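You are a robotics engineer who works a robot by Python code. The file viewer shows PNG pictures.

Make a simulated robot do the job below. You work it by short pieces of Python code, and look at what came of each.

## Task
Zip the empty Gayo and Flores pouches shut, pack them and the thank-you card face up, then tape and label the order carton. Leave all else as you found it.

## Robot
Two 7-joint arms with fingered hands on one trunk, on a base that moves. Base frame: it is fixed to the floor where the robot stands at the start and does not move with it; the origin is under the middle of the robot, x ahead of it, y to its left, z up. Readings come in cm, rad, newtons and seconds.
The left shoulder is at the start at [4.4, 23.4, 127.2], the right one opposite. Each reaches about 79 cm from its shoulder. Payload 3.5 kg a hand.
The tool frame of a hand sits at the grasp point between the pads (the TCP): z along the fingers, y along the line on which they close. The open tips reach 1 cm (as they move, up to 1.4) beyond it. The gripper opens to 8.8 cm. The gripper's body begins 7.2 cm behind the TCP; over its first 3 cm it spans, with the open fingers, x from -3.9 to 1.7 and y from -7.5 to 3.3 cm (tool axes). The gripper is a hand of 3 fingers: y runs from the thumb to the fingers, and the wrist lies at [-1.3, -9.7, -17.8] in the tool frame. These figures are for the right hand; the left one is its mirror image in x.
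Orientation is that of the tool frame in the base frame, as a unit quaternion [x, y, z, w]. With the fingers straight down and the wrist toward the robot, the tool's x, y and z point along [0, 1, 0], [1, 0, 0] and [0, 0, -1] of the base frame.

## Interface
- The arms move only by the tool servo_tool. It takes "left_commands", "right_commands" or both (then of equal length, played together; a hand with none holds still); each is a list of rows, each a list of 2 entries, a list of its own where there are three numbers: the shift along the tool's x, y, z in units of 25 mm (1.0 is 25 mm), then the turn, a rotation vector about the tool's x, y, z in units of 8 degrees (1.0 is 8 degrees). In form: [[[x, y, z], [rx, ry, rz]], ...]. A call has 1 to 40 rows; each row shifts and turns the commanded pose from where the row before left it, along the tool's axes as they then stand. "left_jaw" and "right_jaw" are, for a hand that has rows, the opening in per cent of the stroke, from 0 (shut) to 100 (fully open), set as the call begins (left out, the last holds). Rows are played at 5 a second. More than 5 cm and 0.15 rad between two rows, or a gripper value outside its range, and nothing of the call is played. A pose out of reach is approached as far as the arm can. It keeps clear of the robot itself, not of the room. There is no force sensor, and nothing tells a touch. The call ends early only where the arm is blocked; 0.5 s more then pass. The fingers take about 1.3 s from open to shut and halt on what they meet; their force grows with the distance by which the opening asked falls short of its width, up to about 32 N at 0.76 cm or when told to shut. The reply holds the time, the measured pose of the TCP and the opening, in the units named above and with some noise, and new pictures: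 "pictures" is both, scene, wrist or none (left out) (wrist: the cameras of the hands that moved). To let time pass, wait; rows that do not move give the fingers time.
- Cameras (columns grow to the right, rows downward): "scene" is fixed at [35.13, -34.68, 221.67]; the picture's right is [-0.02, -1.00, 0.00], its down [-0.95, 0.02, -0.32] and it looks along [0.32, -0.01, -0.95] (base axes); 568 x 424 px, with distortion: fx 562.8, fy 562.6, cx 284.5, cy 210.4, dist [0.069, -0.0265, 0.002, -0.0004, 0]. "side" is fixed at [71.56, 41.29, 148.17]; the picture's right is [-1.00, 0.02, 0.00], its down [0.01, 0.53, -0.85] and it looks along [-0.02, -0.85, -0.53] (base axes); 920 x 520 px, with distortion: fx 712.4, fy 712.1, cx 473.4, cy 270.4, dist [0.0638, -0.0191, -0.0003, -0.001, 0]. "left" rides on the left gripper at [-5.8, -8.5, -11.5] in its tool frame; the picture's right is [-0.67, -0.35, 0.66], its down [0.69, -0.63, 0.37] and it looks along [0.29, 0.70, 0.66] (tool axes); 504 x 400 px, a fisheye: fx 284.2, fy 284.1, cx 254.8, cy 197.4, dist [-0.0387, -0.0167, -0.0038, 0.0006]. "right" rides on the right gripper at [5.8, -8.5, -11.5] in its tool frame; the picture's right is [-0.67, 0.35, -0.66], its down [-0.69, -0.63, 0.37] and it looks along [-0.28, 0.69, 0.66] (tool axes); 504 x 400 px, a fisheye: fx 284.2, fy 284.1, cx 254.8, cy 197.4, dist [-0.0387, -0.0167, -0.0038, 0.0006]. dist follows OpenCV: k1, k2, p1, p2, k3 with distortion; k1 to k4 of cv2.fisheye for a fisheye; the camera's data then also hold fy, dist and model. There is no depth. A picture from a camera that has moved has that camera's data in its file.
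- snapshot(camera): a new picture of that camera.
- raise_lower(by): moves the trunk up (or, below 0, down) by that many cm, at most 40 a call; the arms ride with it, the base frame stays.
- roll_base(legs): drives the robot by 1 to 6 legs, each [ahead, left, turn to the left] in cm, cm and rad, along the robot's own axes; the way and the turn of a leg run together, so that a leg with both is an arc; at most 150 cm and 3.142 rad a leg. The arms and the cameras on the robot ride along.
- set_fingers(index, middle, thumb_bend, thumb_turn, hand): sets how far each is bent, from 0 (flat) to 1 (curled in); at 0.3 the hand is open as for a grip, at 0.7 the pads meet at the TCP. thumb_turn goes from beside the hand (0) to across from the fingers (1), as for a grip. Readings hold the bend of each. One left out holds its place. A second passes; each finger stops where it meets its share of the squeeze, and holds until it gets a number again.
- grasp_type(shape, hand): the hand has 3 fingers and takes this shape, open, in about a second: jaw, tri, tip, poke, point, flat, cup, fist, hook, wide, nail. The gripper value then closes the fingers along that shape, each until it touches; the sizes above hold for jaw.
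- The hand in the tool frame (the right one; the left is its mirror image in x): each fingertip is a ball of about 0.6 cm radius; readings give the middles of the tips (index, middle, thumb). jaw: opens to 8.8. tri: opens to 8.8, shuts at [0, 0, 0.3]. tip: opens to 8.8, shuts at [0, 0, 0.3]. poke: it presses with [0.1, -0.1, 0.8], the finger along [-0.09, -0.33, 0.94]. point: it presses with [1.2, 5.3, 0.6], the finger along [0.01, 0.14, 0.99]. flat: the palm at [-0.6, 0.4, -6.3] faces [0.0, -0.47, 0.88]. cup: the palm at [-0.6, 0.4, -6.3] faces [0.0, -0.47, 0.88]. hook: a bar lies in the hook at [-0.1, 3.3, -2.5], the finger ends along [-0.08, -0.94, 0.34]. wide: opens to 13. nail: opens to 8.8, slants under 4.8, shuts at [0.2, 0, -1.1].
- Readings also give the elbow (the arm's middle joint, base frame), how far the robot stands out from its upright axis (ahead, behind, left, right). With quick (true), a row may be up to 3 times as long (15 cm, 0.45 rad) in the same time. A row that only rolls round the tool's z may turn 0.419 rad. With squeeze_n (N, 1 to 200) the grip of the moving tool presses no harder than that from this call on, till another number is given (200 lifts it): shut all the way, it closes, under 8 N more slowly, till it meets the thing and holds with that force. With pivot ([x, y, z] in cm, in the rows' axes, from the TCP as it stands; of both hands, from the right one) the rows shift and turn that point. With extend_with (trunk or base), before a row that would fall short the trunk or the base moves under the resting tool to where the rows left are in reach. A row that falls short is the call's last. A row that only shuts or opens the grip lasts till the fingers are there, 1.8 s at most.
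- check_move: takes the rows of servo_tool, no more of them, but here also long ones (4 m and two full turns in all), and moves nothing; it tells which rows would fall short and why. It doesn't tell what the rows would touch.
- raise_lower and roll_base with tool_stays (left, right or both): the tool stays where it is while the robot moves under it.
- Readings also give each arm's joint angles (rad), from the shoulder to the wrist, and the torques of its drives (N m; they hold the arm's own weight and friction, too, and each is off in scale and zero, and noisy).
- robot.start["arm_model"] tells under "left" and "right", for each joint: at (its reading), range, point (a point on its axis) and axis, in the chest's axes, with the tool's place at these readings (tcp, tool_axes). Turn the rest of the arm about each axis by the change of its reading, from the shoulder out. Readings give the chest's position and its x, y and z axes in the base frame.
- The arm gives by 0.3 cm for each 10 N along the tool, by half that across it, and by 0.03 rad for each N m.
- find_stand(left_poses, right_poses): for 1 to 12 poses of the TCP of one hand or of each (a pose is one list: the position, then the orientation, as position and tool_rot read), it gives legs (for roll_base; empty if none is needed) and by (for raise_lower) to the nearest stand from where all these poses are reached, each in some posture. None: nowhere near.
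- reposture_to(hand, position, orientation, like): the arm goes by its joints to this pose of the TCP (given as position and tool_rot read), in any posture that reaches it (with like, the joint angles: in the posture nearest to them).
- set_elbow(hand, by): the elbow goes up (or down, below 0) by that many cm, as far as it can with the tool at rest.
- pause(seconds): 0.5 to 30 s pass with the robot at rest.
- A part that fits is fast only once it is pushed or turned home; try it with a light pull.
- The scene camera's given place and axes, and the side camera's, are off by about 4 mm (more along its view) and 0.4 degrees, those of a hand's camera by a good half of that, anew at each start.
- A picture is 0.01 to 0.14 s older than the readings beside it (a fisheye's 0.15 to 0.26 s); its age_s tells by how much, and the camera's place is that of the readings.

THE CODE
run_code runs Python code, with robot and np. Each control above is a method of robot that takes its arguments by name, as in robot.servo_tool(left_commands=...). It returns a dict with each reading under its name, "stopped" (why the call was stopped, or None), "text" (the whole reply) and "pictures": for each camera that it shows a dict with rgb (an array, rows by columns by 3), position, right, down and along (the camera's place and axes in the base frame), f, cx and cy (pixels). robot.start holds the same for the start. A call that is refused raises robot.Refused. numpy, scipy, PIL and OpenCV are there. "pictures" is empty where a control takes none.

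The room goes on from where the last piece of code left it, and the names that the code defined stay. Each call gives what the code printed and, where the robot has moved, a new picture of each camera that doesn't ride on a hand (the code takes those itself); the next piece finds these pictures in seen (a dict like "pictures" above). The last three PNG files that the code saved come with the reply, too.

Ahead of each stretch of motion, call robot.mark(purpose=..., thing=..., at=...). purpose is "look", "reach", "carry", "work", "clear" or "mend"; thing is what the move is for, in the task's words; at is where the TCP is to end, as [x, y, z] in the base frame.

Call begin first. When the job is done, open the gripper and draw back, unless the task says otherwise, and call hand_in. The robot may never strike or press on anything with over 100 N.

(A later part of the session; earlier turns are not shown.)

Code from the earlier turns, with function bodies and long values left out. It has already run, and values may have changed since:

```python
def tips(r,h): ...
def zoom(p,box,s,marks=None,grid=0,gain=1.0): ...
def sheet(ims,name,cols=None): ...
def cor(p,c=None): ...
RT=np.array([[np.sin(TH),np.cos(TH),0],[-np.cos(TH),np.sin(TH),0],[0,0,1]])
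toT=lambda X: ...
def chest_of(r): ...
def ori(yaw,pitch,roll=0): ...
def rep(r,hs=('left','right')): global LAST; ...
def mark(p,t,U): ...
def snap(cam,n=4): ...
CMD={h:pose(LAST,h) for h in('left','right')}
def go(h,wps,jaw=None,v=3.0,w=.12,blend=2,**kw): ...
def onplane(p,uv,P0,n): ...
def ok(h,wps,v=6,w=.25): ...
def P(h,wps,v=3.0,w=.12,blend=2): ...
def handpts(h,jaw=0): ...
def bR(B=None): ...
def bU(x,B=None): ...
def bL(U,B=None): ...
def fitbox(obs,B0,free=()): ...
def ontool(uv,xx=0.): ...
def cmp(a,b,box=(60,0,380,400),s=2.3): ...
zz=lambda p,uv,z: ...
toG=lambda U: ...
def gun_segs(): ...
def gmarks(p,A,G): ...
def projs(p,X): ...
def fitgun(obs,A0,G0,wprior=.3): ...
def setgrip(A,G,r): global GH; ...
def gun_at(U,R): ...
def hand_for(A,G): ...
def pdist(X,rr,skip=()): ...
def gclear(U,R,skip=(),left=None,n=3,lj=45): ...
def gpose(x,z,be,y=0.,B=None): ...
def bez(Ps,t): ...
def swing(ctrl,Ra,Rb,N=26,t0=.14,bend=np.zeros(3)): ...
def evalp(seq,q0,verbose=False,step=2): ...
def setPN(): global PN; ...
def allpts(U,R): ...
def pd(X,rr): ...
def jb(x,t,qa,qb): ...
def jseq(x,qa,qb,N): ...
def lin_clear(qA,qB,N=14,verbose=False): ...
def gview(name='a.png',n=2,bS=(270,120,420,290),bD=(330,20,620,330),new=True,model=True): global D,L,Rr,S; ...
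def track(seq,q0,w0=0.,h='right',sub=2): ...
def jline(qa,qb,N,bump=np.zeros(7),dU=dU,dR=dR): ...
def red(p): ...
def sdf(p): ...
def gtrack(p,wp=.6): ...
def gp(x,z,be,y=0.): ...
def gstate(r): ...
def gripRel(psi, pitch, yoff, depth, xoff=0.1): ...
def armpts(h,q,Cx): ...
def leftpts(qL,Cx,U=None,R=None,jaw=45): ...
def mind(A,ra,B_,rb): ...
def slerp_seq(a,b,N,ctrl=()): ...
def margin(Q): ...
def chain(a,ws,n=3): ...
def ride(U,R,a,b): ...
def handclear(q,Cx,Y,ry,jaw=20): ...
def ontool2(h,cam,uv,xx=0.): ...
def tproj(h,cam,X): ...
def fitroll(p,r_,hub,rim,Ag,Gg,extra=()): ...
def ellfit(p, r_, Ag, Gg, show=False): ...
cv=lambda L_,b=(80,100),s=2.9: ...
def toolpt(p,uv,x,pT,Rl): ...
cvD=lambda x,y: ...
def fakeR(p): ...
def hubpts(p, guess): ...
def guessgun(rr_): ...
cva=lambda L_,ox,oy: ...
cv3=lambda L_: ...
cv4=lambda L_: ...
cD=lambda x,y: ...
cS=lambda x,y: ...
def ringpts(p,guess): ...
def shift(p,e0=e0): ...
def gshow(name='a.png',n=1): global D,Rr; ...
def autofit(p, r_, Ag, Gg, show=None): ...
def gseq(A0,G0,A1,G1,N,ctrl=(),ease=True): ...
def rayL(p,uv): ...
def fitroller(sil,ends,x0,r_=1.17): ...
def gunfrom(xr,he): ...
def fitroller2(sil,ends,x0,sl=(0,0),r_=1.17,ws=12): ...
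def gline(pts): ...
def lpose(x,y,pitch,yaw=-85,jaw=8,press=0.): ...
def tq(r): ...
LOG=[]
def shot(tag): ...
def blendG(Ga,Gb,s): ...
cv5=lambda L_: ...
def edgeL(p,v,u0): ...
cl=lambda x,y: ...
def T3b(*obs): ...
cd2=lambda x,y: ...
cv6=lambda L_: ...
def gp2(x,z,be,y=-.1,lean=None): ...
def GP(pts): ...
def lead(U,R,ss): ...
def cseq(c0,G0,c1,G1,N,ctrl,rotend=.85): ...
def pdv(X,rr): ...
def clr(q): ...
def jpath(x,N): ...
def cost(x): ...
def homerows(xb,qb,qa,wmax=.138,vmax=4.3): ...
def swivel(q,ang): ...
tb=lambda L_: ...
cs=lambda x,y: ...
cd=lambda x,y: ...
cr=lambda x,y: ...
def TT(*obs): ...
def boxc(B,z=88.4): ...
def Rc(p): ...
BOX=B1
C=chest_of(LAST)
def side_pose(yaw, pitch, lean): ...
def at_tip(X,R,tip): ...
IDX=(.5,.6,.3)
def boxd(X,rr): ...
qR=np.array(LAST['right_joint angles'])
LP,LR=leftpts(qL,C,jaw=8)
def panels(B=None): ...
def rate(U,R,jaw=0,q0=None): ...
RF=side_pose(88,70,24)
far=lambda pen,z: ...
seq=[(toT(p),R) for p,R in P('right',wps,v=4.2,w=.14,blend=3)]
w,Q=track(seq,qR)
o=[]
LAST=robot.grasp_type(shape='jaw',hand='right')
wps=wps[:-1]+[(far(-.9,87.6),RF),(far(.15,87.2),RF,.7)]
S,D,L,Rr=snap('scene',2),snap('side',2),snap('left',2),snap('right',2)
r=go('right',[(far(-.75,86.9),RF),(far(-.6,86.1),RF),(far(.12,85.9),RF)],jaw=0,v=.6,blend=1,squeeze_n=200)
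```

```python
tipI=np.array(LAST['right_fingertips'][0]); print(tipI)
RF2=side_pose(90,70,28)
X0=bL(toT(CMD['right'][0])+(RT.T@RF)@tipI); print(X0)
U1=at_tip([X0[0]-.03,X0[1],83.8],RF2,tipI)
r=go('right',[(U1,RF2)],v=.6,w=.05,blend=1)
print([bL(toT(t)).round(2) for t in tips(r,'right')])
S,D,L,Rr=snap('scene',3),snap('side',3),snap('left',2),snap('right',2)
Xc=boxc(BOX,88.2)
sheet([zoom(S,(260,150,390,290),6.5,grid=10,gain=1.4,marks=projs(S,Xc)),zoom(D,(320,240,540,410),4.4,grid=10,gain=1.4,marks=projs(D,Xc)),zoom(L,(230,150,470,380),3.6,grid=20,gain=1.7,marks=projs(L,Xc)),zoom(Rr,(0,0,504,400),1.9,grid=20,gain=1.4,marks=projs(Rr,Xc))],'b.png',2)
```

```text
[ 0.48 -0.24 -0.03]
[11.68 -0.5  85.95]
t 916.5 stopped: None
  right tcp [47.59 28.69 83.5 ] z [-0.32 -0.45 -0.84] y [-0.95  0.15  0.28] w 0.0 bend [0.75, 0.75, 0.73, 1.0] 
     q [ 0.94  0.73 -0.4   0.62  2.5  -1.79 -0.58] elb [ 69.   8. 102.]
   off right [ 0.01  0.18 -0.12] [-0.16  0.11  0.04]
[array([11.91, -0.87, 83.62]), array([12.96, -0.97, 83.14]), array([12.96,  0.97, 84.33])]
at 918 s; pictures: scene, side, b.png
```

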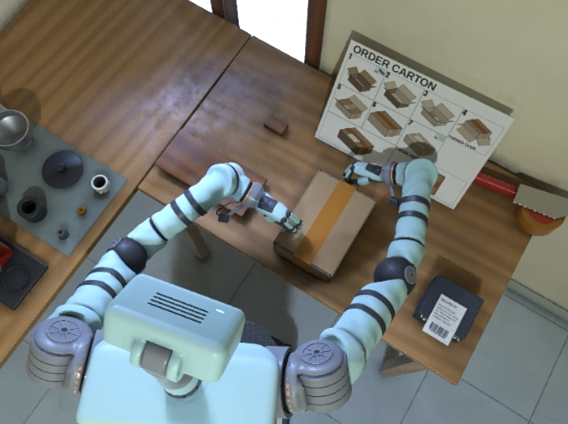

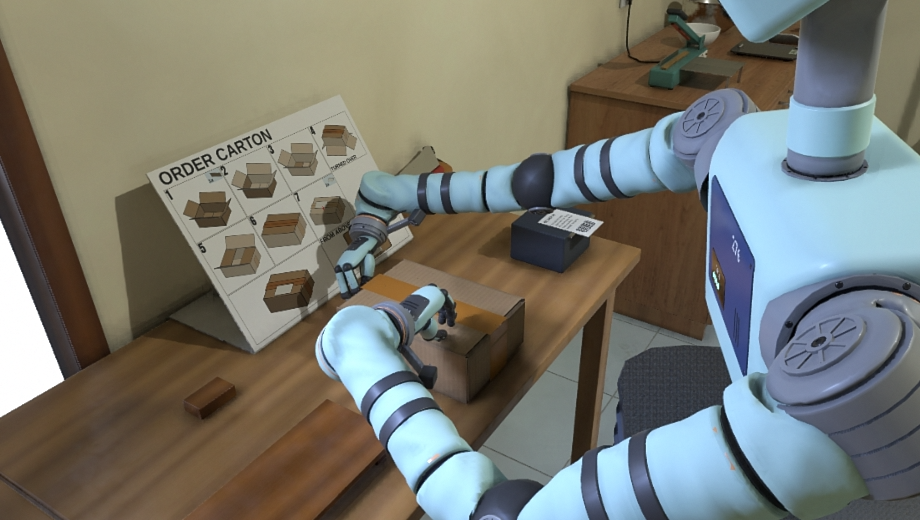

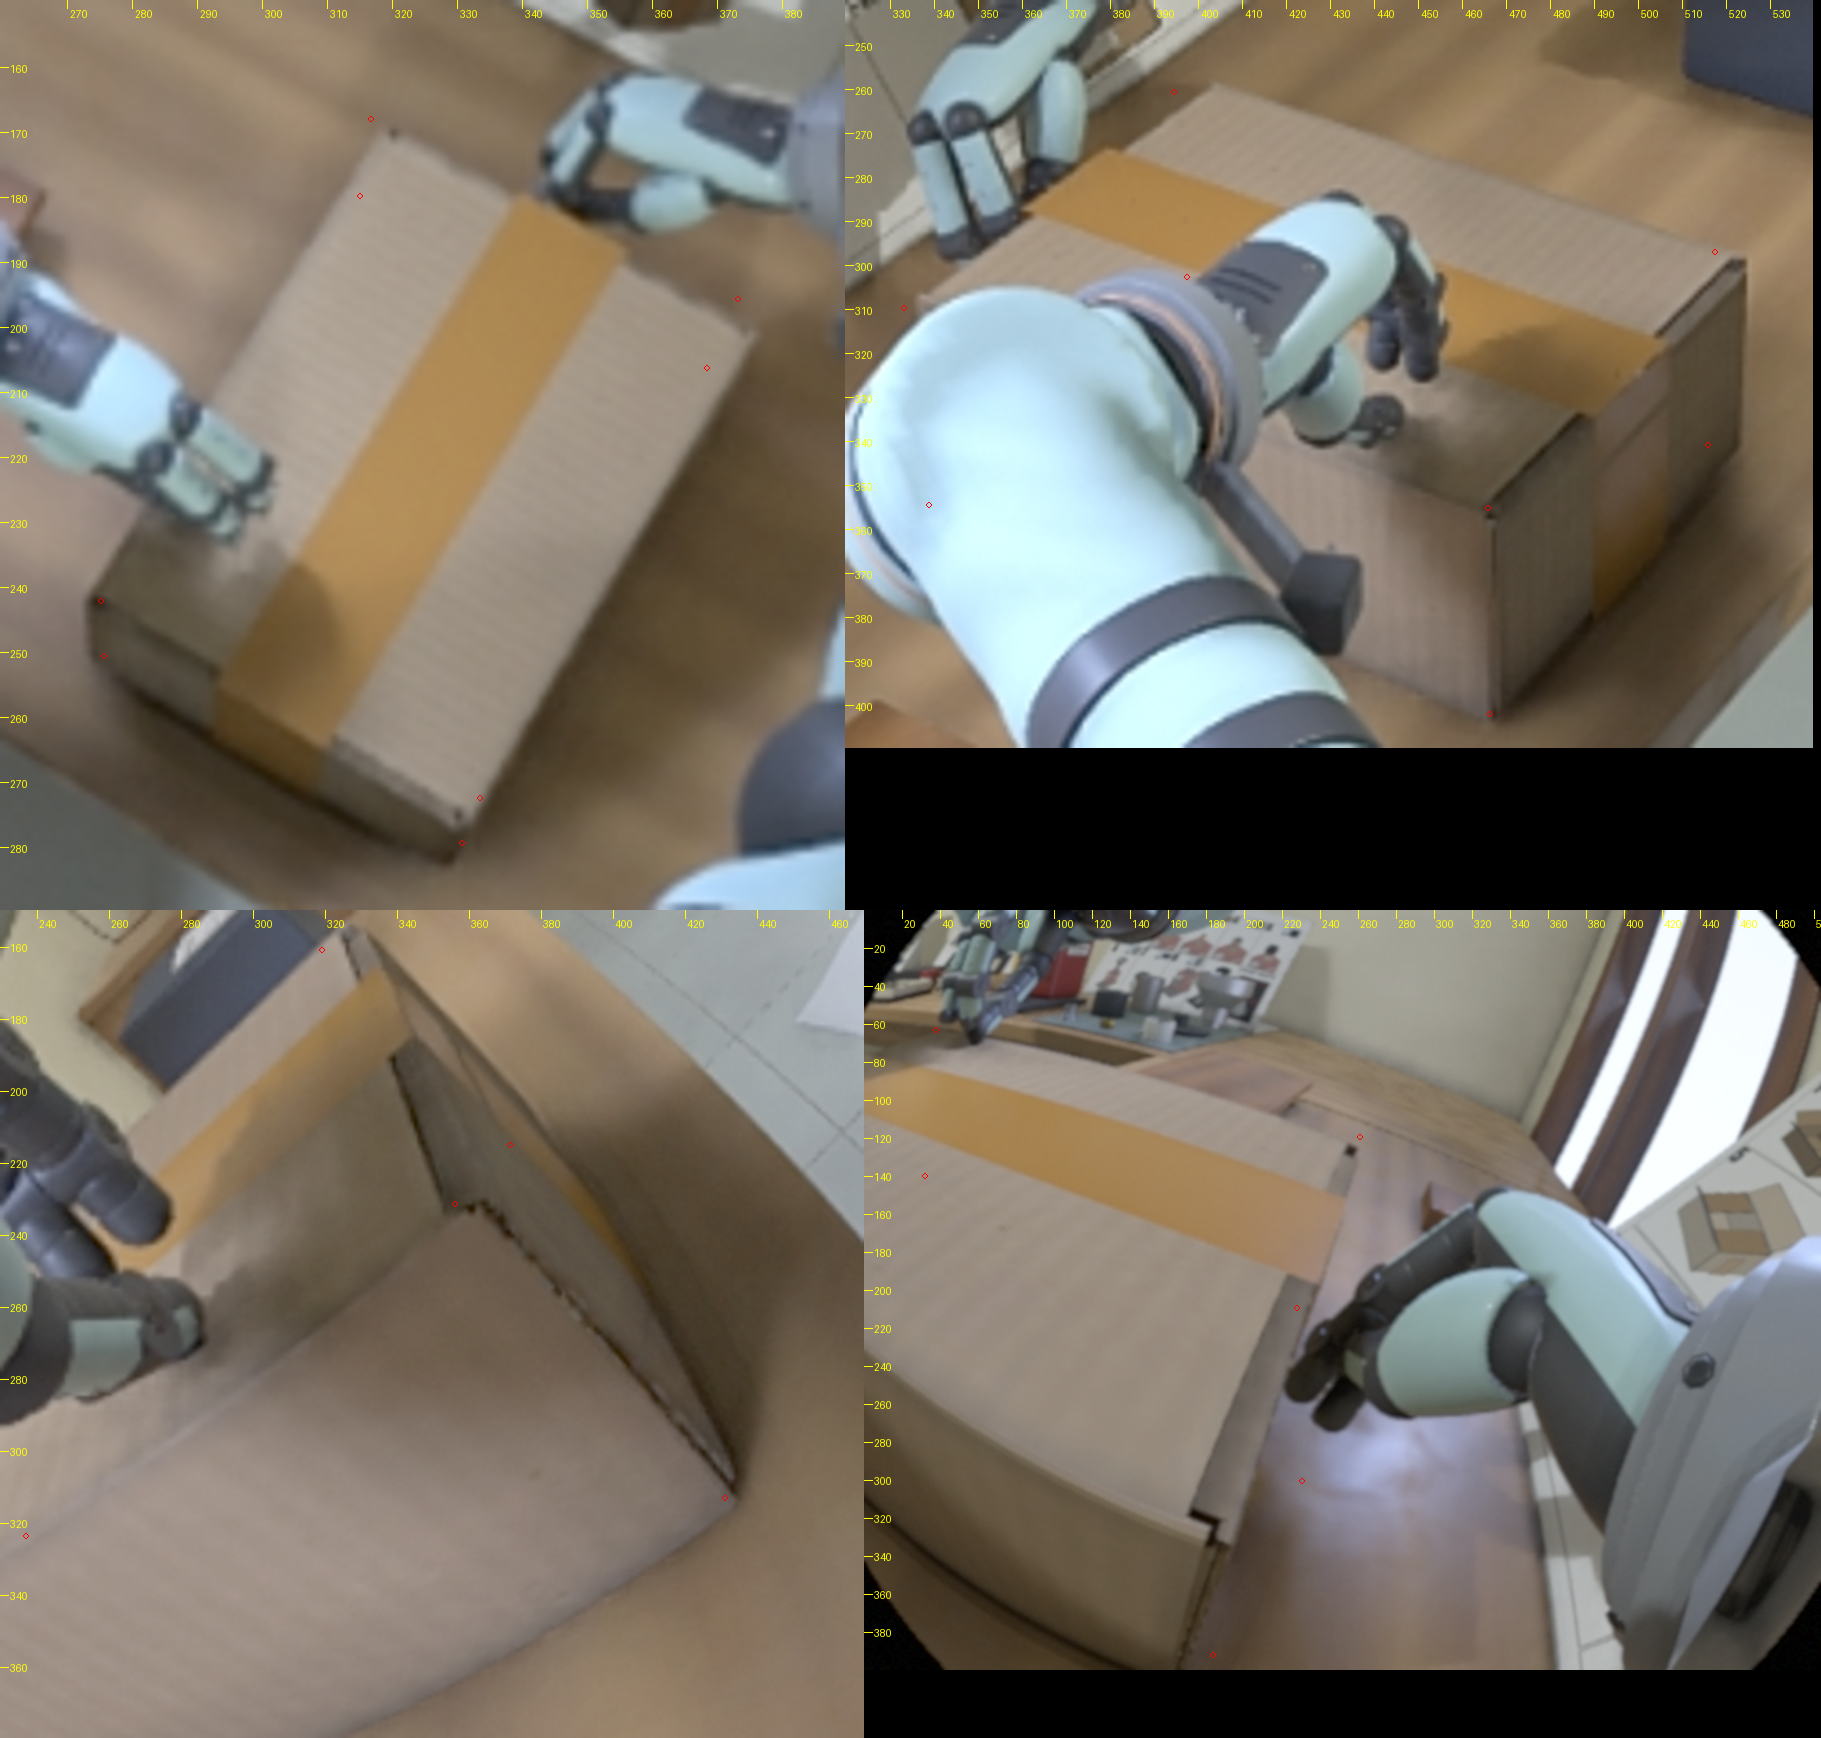

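```python
obs=[(S,(318,169),(1,1,'zt')),(S,(375.5,201),(1,-1,'zt')),(S,(331.5,277),(-1,-1,'zt')),(S,(273,241.5),(-1,1,'zt')),
(D,(403.5,259),(1,-1,'zt')),(D,(524,299.5),(-1,-1,'zt')),(D,(467,356.5),(-1,1,'zt')),(D,(467.5,403),(-1,1,79.85)),(D,(522.5,345),(-1,-1,79.85)),(L,(361,232),(-1,1,'zt')),(L,(434,313),(-1,1,79.85))]
BOX,res=fitbox(obs,BOX); print(BOX,res)
print([bL(toT(t)).round(2) for t in tips(LAST,'right')], 'cam',bL(toT(cor(Rr)['position'])))
print(bL(zz(Rr,(192,333),87.9)),bL(zz(Rr,(261,125),87.9)),bL(zz(Rr,(240,196),88.4)),bL(zz(Rr,(254,151),88.4)))
print(bL(toT(tips(LAST,'left')[2])))
Xc=boxc(BOX,88.2)
sheet([zoom(Rr,(140,100,320,400),5,grid=20,gain=1.5,marks=np.vstack([projs(Rr,Xc),projs(Rr,[toT(t) for t in tips(LAST,'right')])]))],'c.png')
```

```text
{'c': array([48.46, 15.78]), 'gam': np.float64(90.0818143645196), 'L': np.float64(11.20849850032777), 'W': np.float64(8.004434442298614), 'ze': 87.75, 'zl': 88.1, 'zt': np.float64(88.18171333839186)} [ 2.1  1.2 -0.4  0.1 -1.1 -1.   0.8  0.7  0.1  0.4 -0.6  0.3 -0.7  0.1 -0.9  0.5 -1.  -1.1 -0.3 -1.1  0.8  0.3]
[array([12.57,  0.27, 83.62]), array([13.62,  0.24, 83.14]), array([13.51,  2.17, 84.33])] cam [ 11.53 -11.1   93.44]
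[11.64 -7.93 87.9 ] [11.47  8.72 87.9 ] [11.68 -2.56 88.4 ] [11.62  2.   88.4 ]
[-6.31  6.37 89.3 ]
at 918 s; pictures: c.png
```

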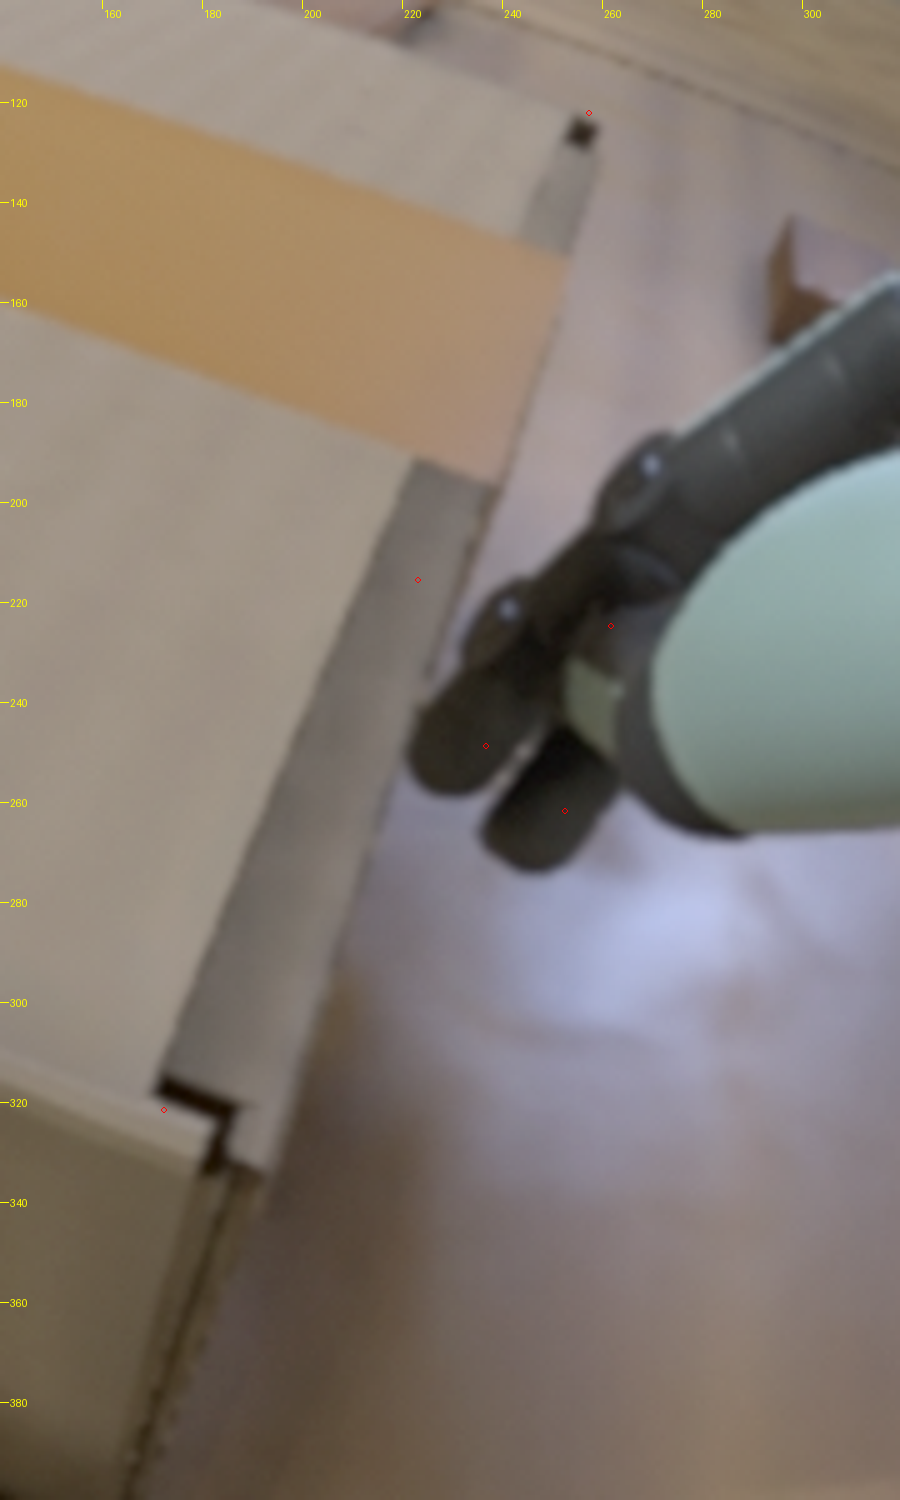

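```python
U0=toT(CMD['right'][0]); ex=bR(BOX)[:,0]; ey=bR(BOX)[:,1]; ez=np.array([0,0,1.])
mark('work','tape on the order carton',U0-.6*ex)
r=go('right',[(U0+3.0*ez+.4*ey,RF2,1.),(U0+3.0*ez-.5*ex+.4*ey,RF2,.3),(U0+1.6*ez-.58*ex+.4*ey,RF2,.45)],blend=1)
print([bL(toT(t)).round(2) for t in tips(r,'right')]); R1=snap('right',1)
r=go('right',[(U0-.68*ex+.4*ey,RF2,.45)],blend=1)
print([bL(toT(t)).round(2) for t in tips(r,'right')])
S,D,L,Rr=snap('scene',3),snap('side',3),snap('left',2),snap('right',2)
sheet([zoom(S,(260,150,390,290),6.5,grid=10,gain=1.4,marks=projs(S,Xc)),zoom(D,(320,240,540,410),4.4,grid=10,gain=1.4,marks=projs(D,Xc)),zoom(R1,(120,100,340,400),3,grid=20,gain=1.5,marks=projs(R1,Xc)),zoom(Rr,(120,100,340,400),3,grid=20,gain=1.5,marks=projs(Rr,Xc))],'d.png',2)
```

```text
t 920.7 stopped: None
  right tcp [47.03 28.01 85.27] z [-0.32 -0.44 -0.84] y [-0.95  0.15  0.28] w 0.0 bend [0.75, 0.75, 0.73, 1.0] 
     q [ 0.89  0.77 -0.39  0.77  2.5  -1.75 -0.49] elb [ 71.   8. 101.]
   off right [-0.15  0.07  0.05] [-0.06  0.14  0.01]
[array([11.86,  0.62, 85.4 ]), array([12.94,  0.79, 84.91]), array([12.83,  2.72, 86.1 ])]
t 922.4 stopped: None
  right tcp [47.28 27.88 83.71] z [-0.32 -0.44 -0.84] y [-0.95  0.15  0.28] w 0.0 bend [0.75, 0.75, 0.73, 1.0] 
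     q [ 0.9   0.74 -0.39  0.7   2.48 -1.76 -0.55] elb [ 70.   8. 101.]
   off right [0.09 0.04 0.09] [-0.08  0.24 -0.01]
[array([11.85,  0.52, 83.91]), array([12.81,  0.55, 83.35]), array([12.7 ,  2.48, 84.54])]
at 924 s; pictures: scene, side, d.png
```

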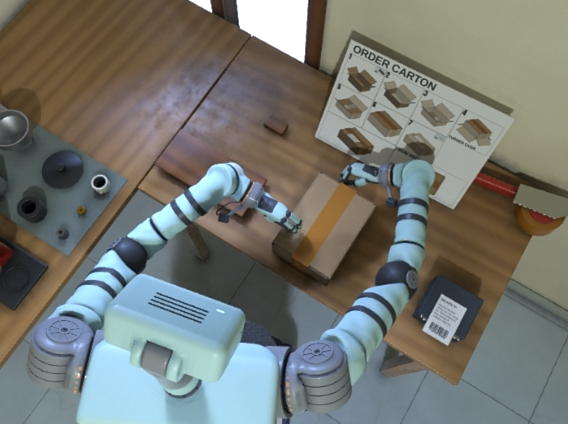

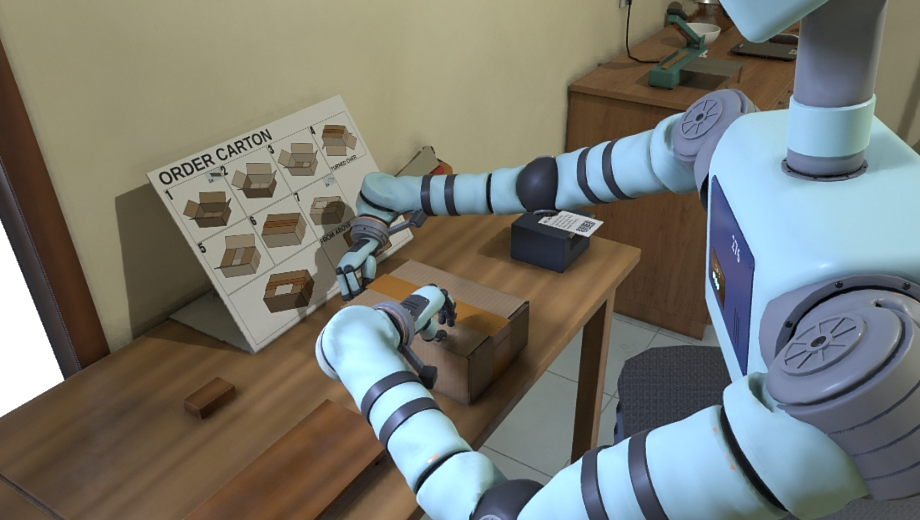

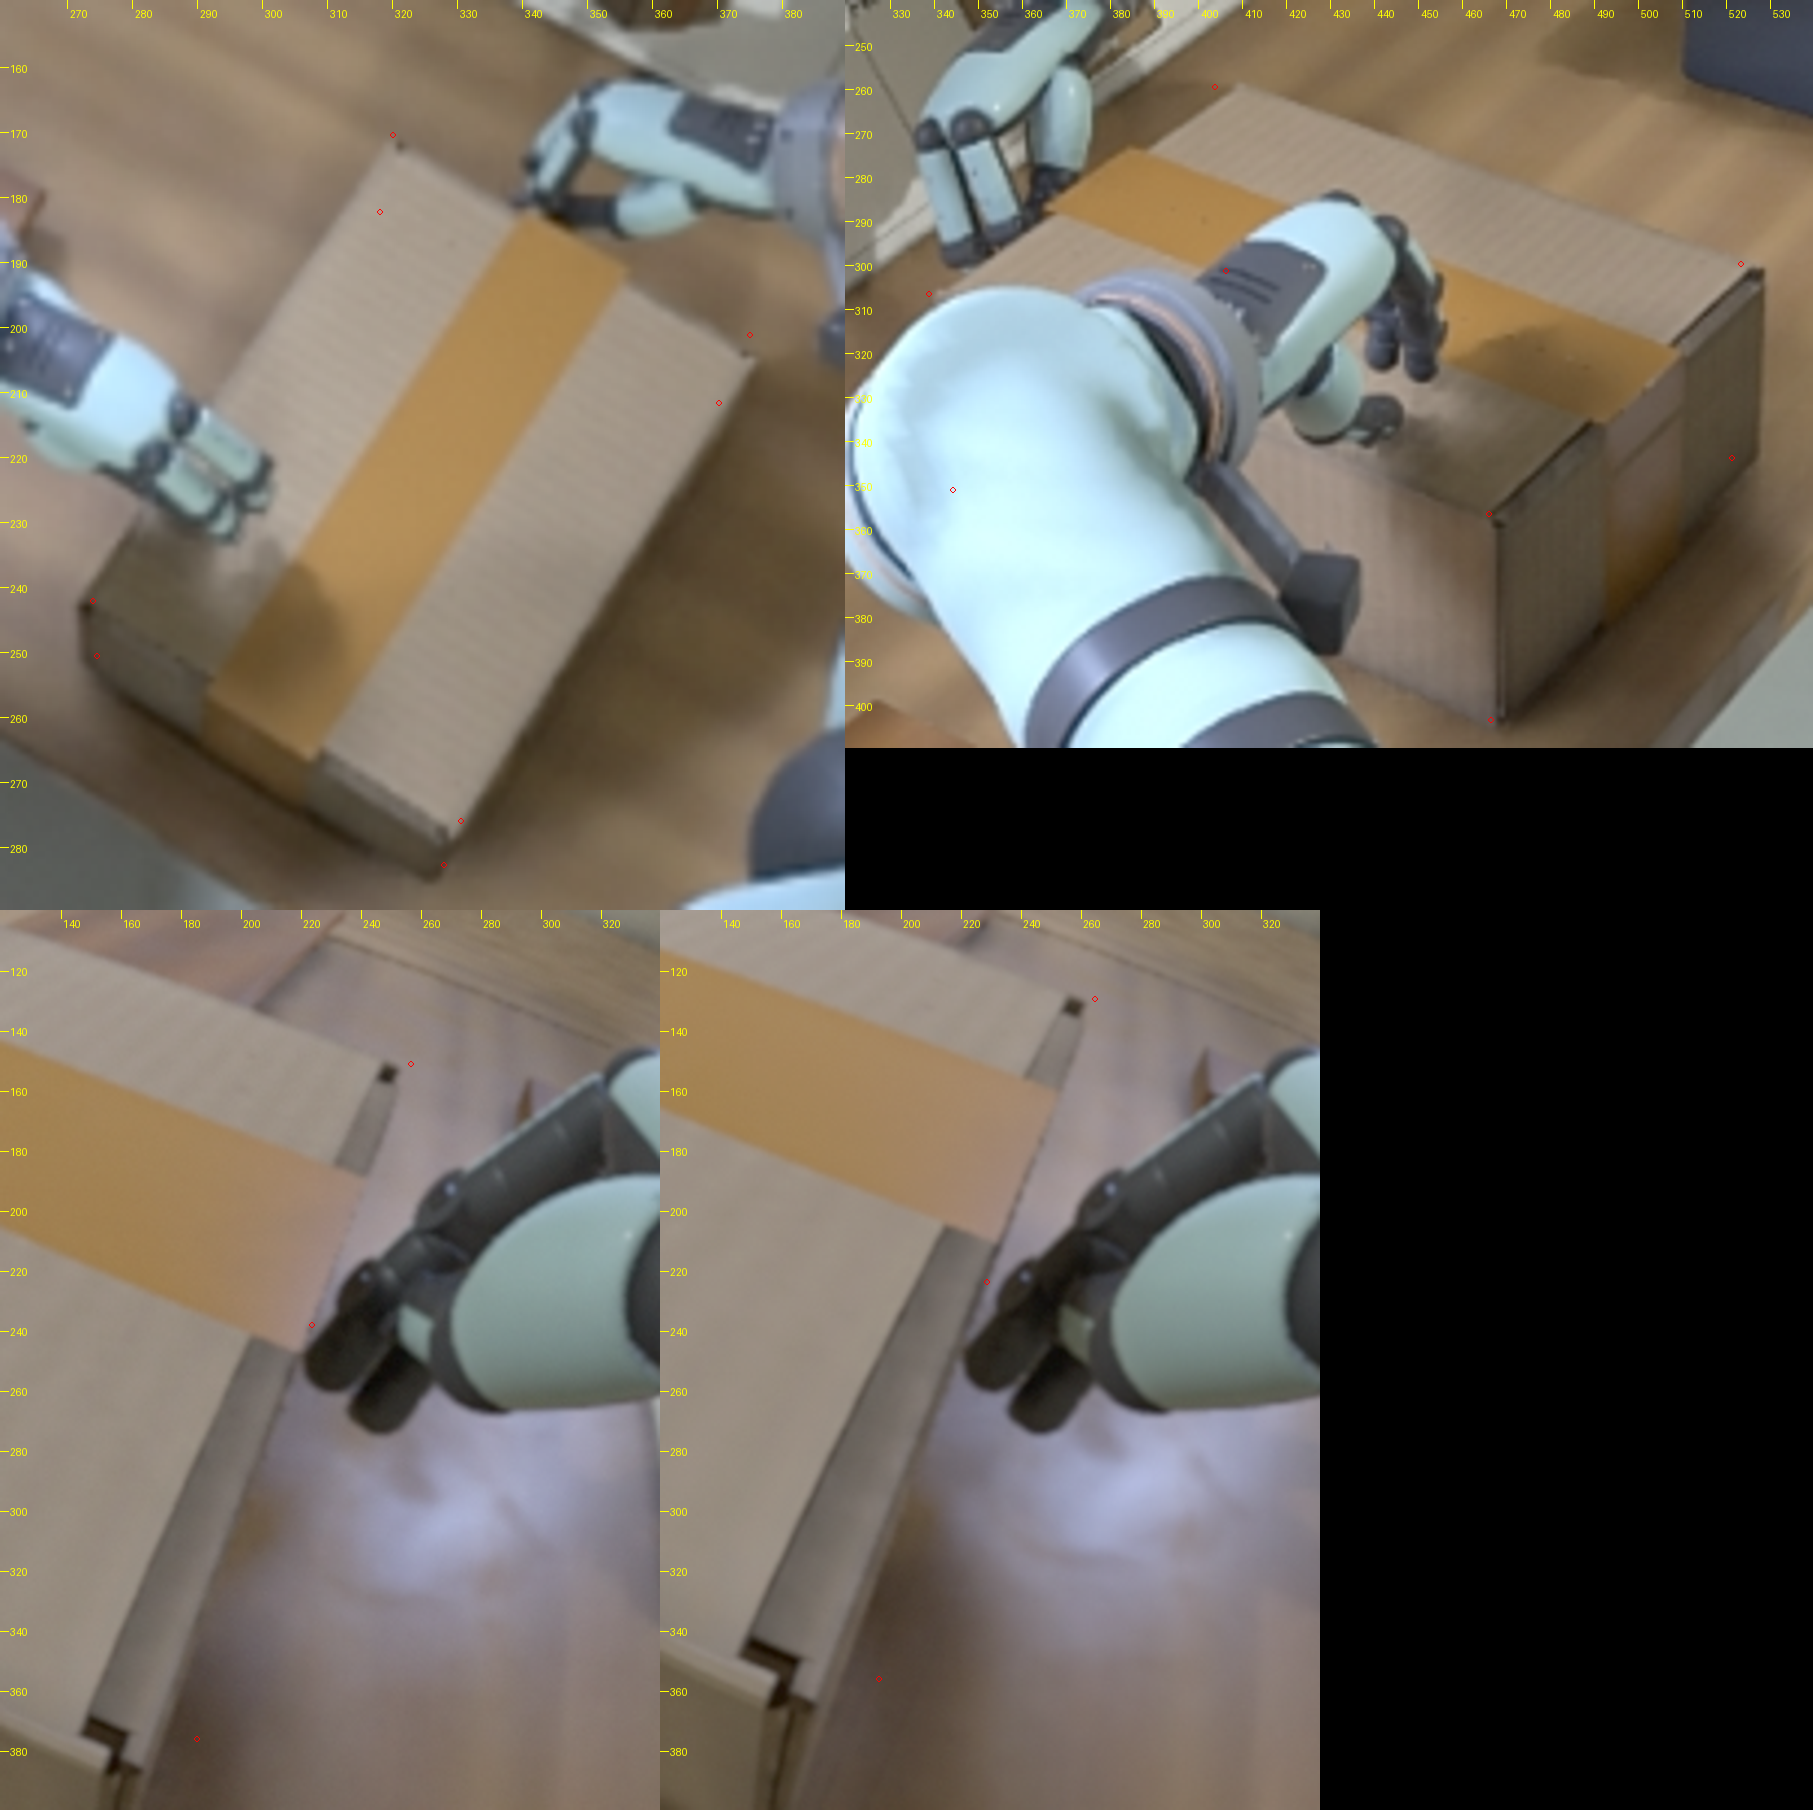

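```python
obs=[(S,(319,171),(1,1,'zt')),(S,(376,204.7),(1,-1,'zt')),(S,(329,280),(-1,-1,'zt')),(S,(271.5,242),(-1,1,'zt')),
(D,(409,258.5),(1,-1,'zt')),(D,(528.3,301.5),(-1,-1,'zt')),(D,(468,358),(-1,1,'zt')),(D,(468.7,403.7),(-1,1,79.85)),(D,(527,346),(-1,-1,79.85))]
BOX,res=fitbox(obs,BOX); print(BOX,res)
print([bL(toT(t)).round(2) for t in tips(LAST,'right')])
RN=side_pose(62,48,-16); MID4=(-.9,.75,.3)
near=lambda pen,z: at_tip([-11.25-.6+pen,.6,z],RN,MID4)
U0=toT(CMD['right'][0]); ex=bR(BOX)[:,0]
wps=[(U0+1.2*ex+1.0*ez,RF2,1.5),(U0+1.3*ex+7.5*ez,side_pose(88,68,18)),(bU([0,-2.5,94.]),side_pose(80,60,0)),(near(-2.0,92.5)-1*bR(BOX)[:,1],RN),(near(-1.8,87.0),RN,2.5)]
print(ok('right',wps))
seq=[(toT(p),R) for p,R in P('right',wps,v=3.6,w=.13,blend=2)]
qR=np.array(LAST['right_joint angles']); C=chest_of(LAST)
w,Q=track(seq,qR); print(len(seq),w,margin(Q),Q[-1].round(2))
o=[]
for (U,R),q in zip(seq,Q[1:]):
    hp,hr=handpts('right',4); X=U+hp@(RT.T@R).T; a,ra=armpts('right',q,C)
    o.append((boxd(X,hr).min().round(1),pdist(X,hr)['sign'][0],mind(np.vstack([X,a]),np.r_[hr,ra],LP,LR)[0],round(q[5],2)))
print(np.array(o).T)
```

```text
{'c': array([48.67, 15.18]), 'gam': np.float64(88.61388326199287), 'L': np.float64(11.20849850032777), 'W': np.float64(8.004434442298614), 'ze': 87.75, 'zl': 88.1, 'zt': np.float64(88.18171333839186)} [ 2.   1.4 -0.8 -0.  -0.6 -1.4  1.2  1.4  0.4  0.9 -0.4  0.1  0.5 -0.1 -0.   1.1 -1.2 -0.2]
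[array([12.43,  1.05, 83.91]), array([13.39,  1.11, 83.35]), array([13.23,  3.03, 84.54])]
(False, [1, 3, 6, 9, 10], 'right hand would fall short: row 9 (row 9: joint 4 at its end (1 is at the shoulder); short by 4.4 cm and 0.14 rad; another posture of the arm reaches the last pose; with extend_with the robot looks for a place from which the rows are in reach)')
16 4.0208080731600475 [0.58 0.9  2.18 0.03 0.37 1.08 1.52] [-0.56  0.51 -0.2   2.39  1.69 -0.29 -1.49]
[[ 0.5   1.1   1.5   1.4   2.2   2.9   3.5   4.    3.9   3.5   3.    2.6   2.9   2.    1.8   1.7 ]
 [ 5.5   6.    7.9  11.2  14.9  18.4  21.6  24.8  27.7  30.6  33.5  36.3  37.7  37.5  37.   36.9 ]
 [17.1  17.2  16.9  15.7  13.6  10.7   8.1   6.2   4.8   4.    4.5   6.1   7.3   7.6   7.6   7.5 ]
 [-1.78 -1.77 -1.69 -1.55 -1.39 -1.23 -1.1  -0.97 -0.85 -0.74 -0.66 -0.55 -0.42 -0.32 -0.28 -0.29]]
at 927 s; pictures: scene, side
```

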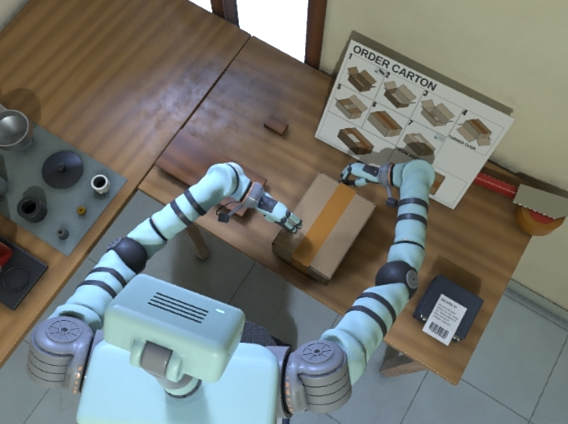

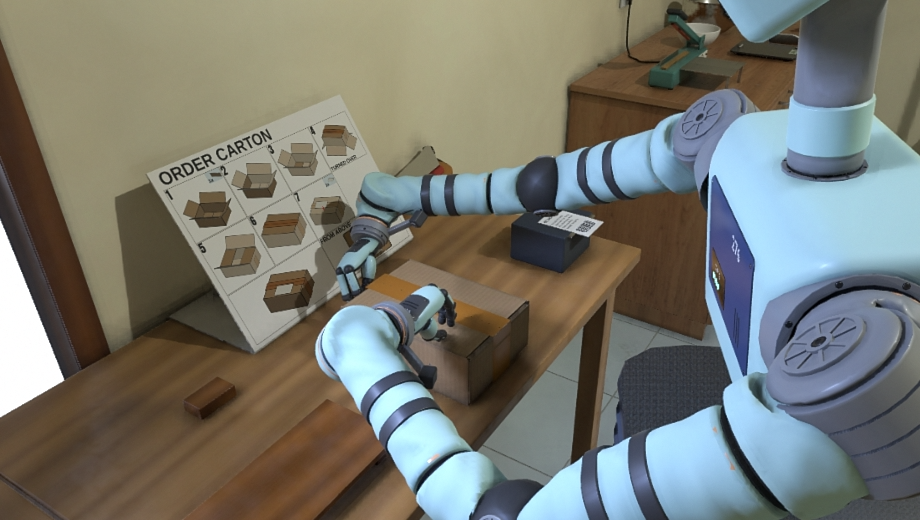

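```python
RN=side_pose(55,35,-3)
wps=[(U0+1.2*ex+1.0*ez,RF2,1.5),(U0+1.3*ex+7.5*ez,side_pose(88,66,20)),(bU([0,-2.5,93.]),side_pose(78,50,8)),(near(-1.8,91.3)-1*bR(BOX)[:,1],side_pose(62,32,2)),(near(-1.7,87.0),RN,2.5)]
o_=ok('right',wps); print(o_)
seq=[(toT(p),R) for p,R in P('right',wps,v=3.6,w=.13,blend=2)]
w,Q=track(seq,qR); print(len(seq),w,margin(Q),Q[-1].round(2))
o=[]
for (U,R),q in zip(seq,Q[1:]):
    hp,hr=handpts('right',4); X=U+hp@(RT.T@R).T; a,ra=armpts('right',q,C)
    o.append((boxd(X,hr).min().round(1),pdist(X,hr)['sign'][0],mind(np.vstack([X,a]),np.r_[hr,ra],LP,LR)[0],round(q[5],2)))
o=np.array(o).T; print(o)
for z in (87,83.6): print(*rate(near(0,z),RN,4))
if o_[0] and o[0,1:].min()>.9 and o[2].min()>2.5:
    mark('reach','tape on the order carton',wps[-1][0])
    r=go('right',wps,jaw=4,v=3.6,w=.13,blend=2)
    S,D,L,Rr=snap('scene',2),snap('side',2),snap('left',2),snap('right',3); Xc=boxc(BOX,88.2)
    print([bL(toT(t)).round(2) for t in tips(r,'right')],'cam',bL(toT(cor(Rr)['position'])))
    sheet([zoom(Rr,(0,0,504,400),3,grid=20,gain=1.5,marks=projs(Rr,Xc))],'a.png')
```

```text
(True, [1, 3, 6, 9, 10], 'every row is in reach')
15 1.47076253049002e-05 [0.52 0.44 2.18 0.11 0.37 1.08 1.48] [-0.63  0.04 -0.03  2.31  1.96 -0.72 -1.52]
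[[ 0.6   1.1   1.5   1.4   2.    2.4   2.9   3.    2.7   2.2   1.5   2.    1.8   1.7   1.6 ]
 [ 5.5   6.    7.8  11.1  14.9  18.7  22.   25.1  28.1  31.   34.1  36.5  37.3  36.9  36.8 ]
 [17.1  17.2  16.9  15.5  13.1  10.3   7.8   5.9   4.7   4.2   5.    6.5   7.4   7.5   7.5 ]
 [-1.78 -1.77 -1.69 -1.54 -1.36 -1.19 -1.05 -0.92 -0.81 -0.73 -0.68 -0.69 -0.71 -0.72 -0.72]]
box [ 1.11 -0.06  1.12] 0.1 table 4.9 sign (35.1, 1) left (6.2, (6, 14))
box [ 1.11 -0.06  1.12] -0.1 table 1.5 sign (34.6, 1) left (7.0, (7, 14))
t 932.4 stopped: None
  right tcp [47.56  0.47 86.57] z [-0.67  0.5  -0.55] y [-0.47  0.29  0.83] w 0.0 bend [0.73, 0.75, 0.79, 1.0] 
     q [-0.63  0.16 -0.11  2.33  1.98 -0.56 -1.6 ] elb [ 78. -36.  92.]
   off right [-0.22 -0.08  0.07] [-0.31  0.08 -0.31]
[array([-15.15,   1.05,  86.44]), array([-14.24,  -0.17,  86.28]), array([-14.54,   0.89,  87.83])] cam [-27.78  -8.17  85.49]
at 934 s; pictures: scene, side, a.png
```

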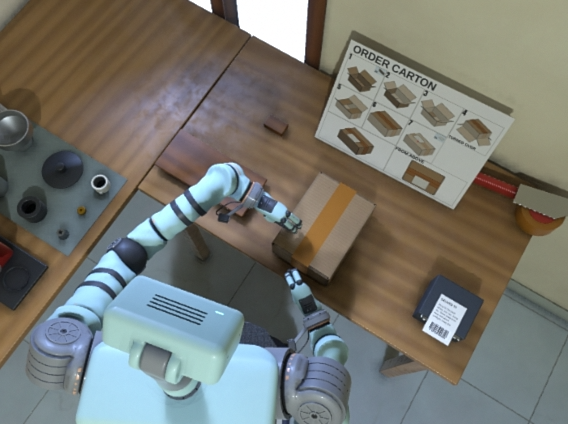

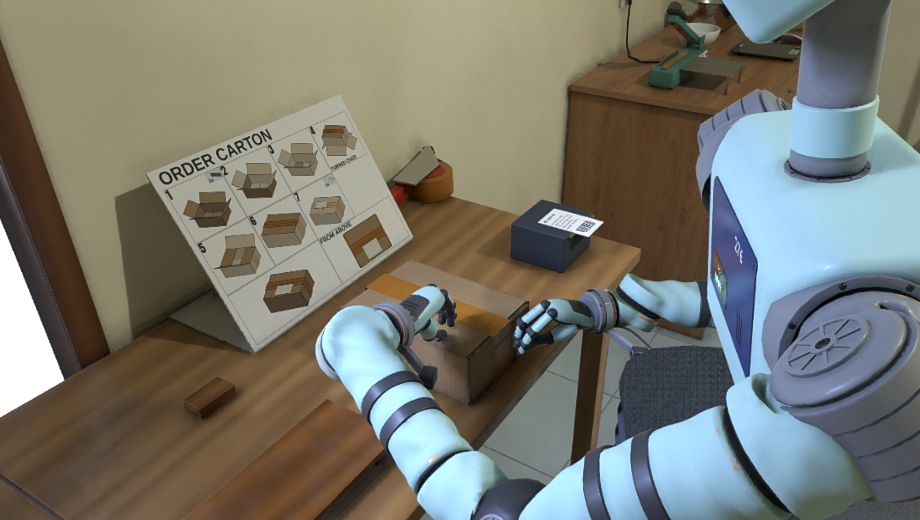

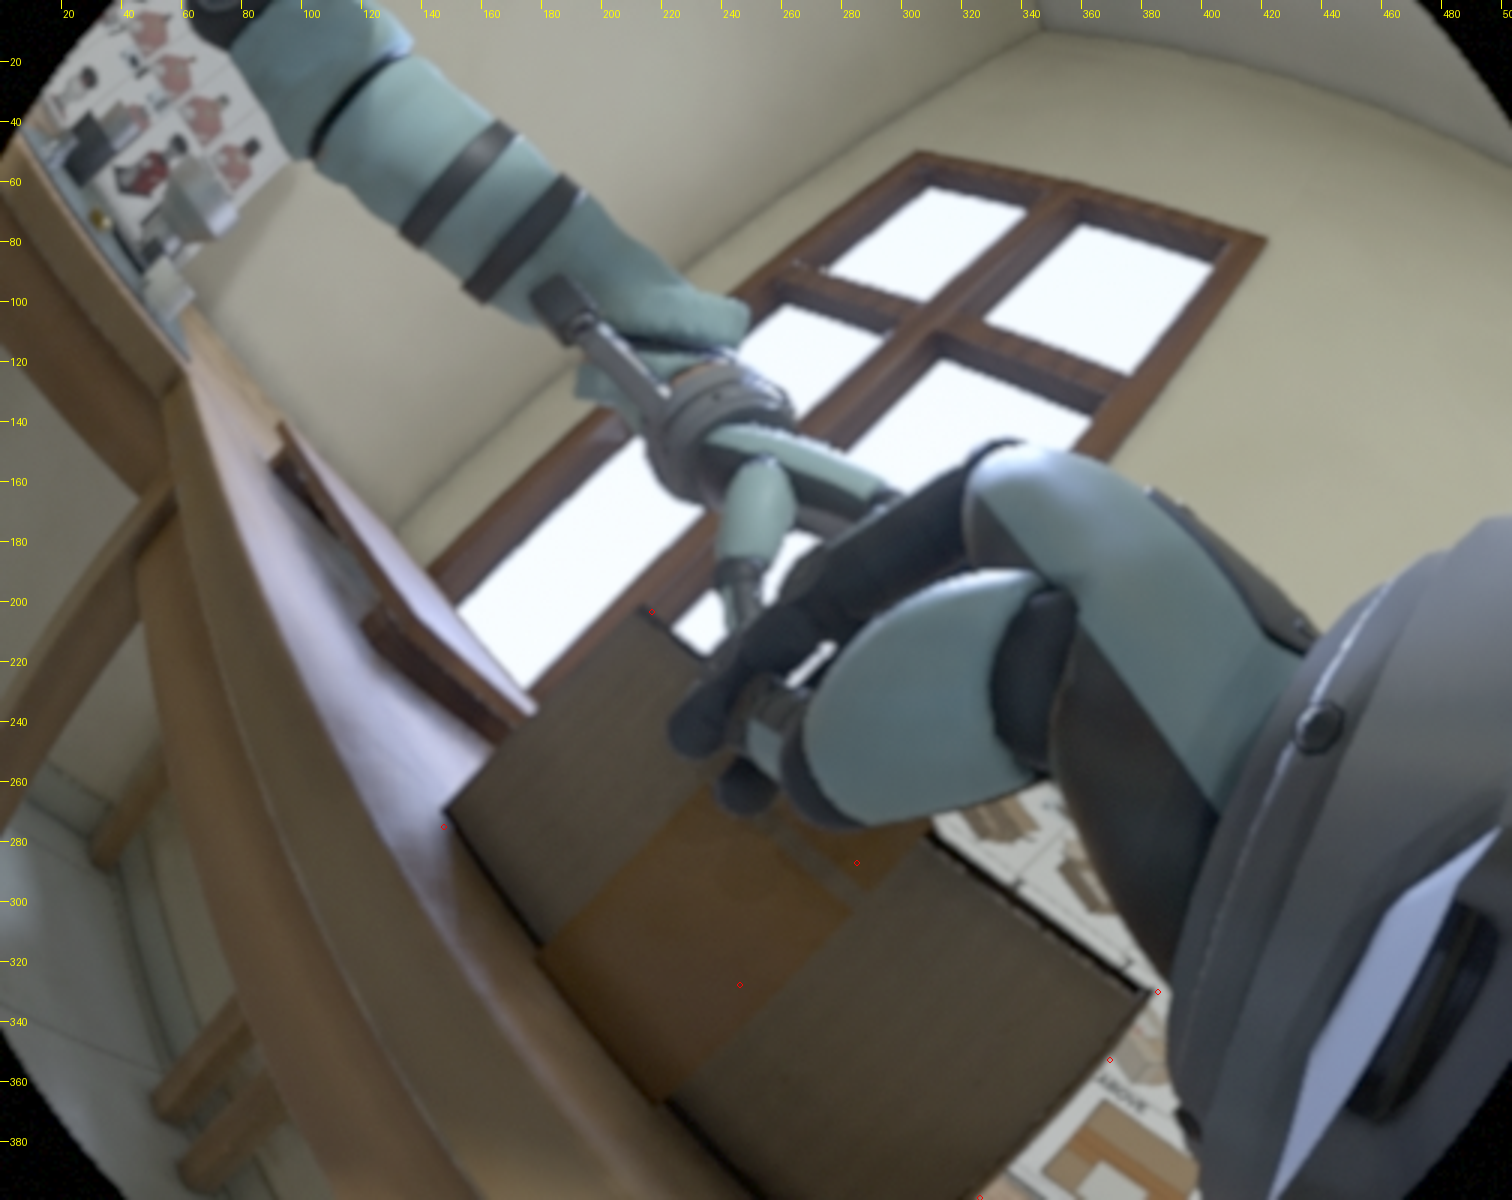

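```python
Rr=snap('right',8)
def onwall(p,uv,x=-11.25): return bL(onplane(p,uv,bU([x,0,84]),bR(BOX)[:,0])).round(2)
for uv in [(283,303),(289,297),(308,277),(221,367),(180,320),(382,330),(214,203),(149,270)]: print(uv,onwall(Rr,uv))
D=snap('side',8); S=snap('scene',8)
sheet([zoom(Rr,(220,230,340,330),7.5,grid=10,gain=2.2),zoom(S,(310,25,520,215),4.4,gain=1.),zoom(D,(145,90,420,355),3.4,gain=1.)],'b.png',2)
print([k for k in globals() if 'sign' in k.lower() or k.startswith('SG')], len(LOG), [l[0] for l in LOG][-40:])
```

```text
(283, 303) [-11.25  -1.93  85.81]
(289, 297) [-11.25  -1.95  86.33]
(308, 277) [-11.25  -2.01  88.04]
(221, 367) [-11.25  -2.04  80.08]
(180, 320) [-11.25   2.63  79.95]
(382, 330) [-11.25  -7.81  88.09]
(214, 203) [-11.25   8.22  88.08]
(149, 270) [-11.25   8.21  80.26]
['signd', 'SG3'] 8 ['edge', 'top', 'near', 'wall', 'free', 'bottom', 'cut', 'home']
at 941 s; pictures: b.png
```

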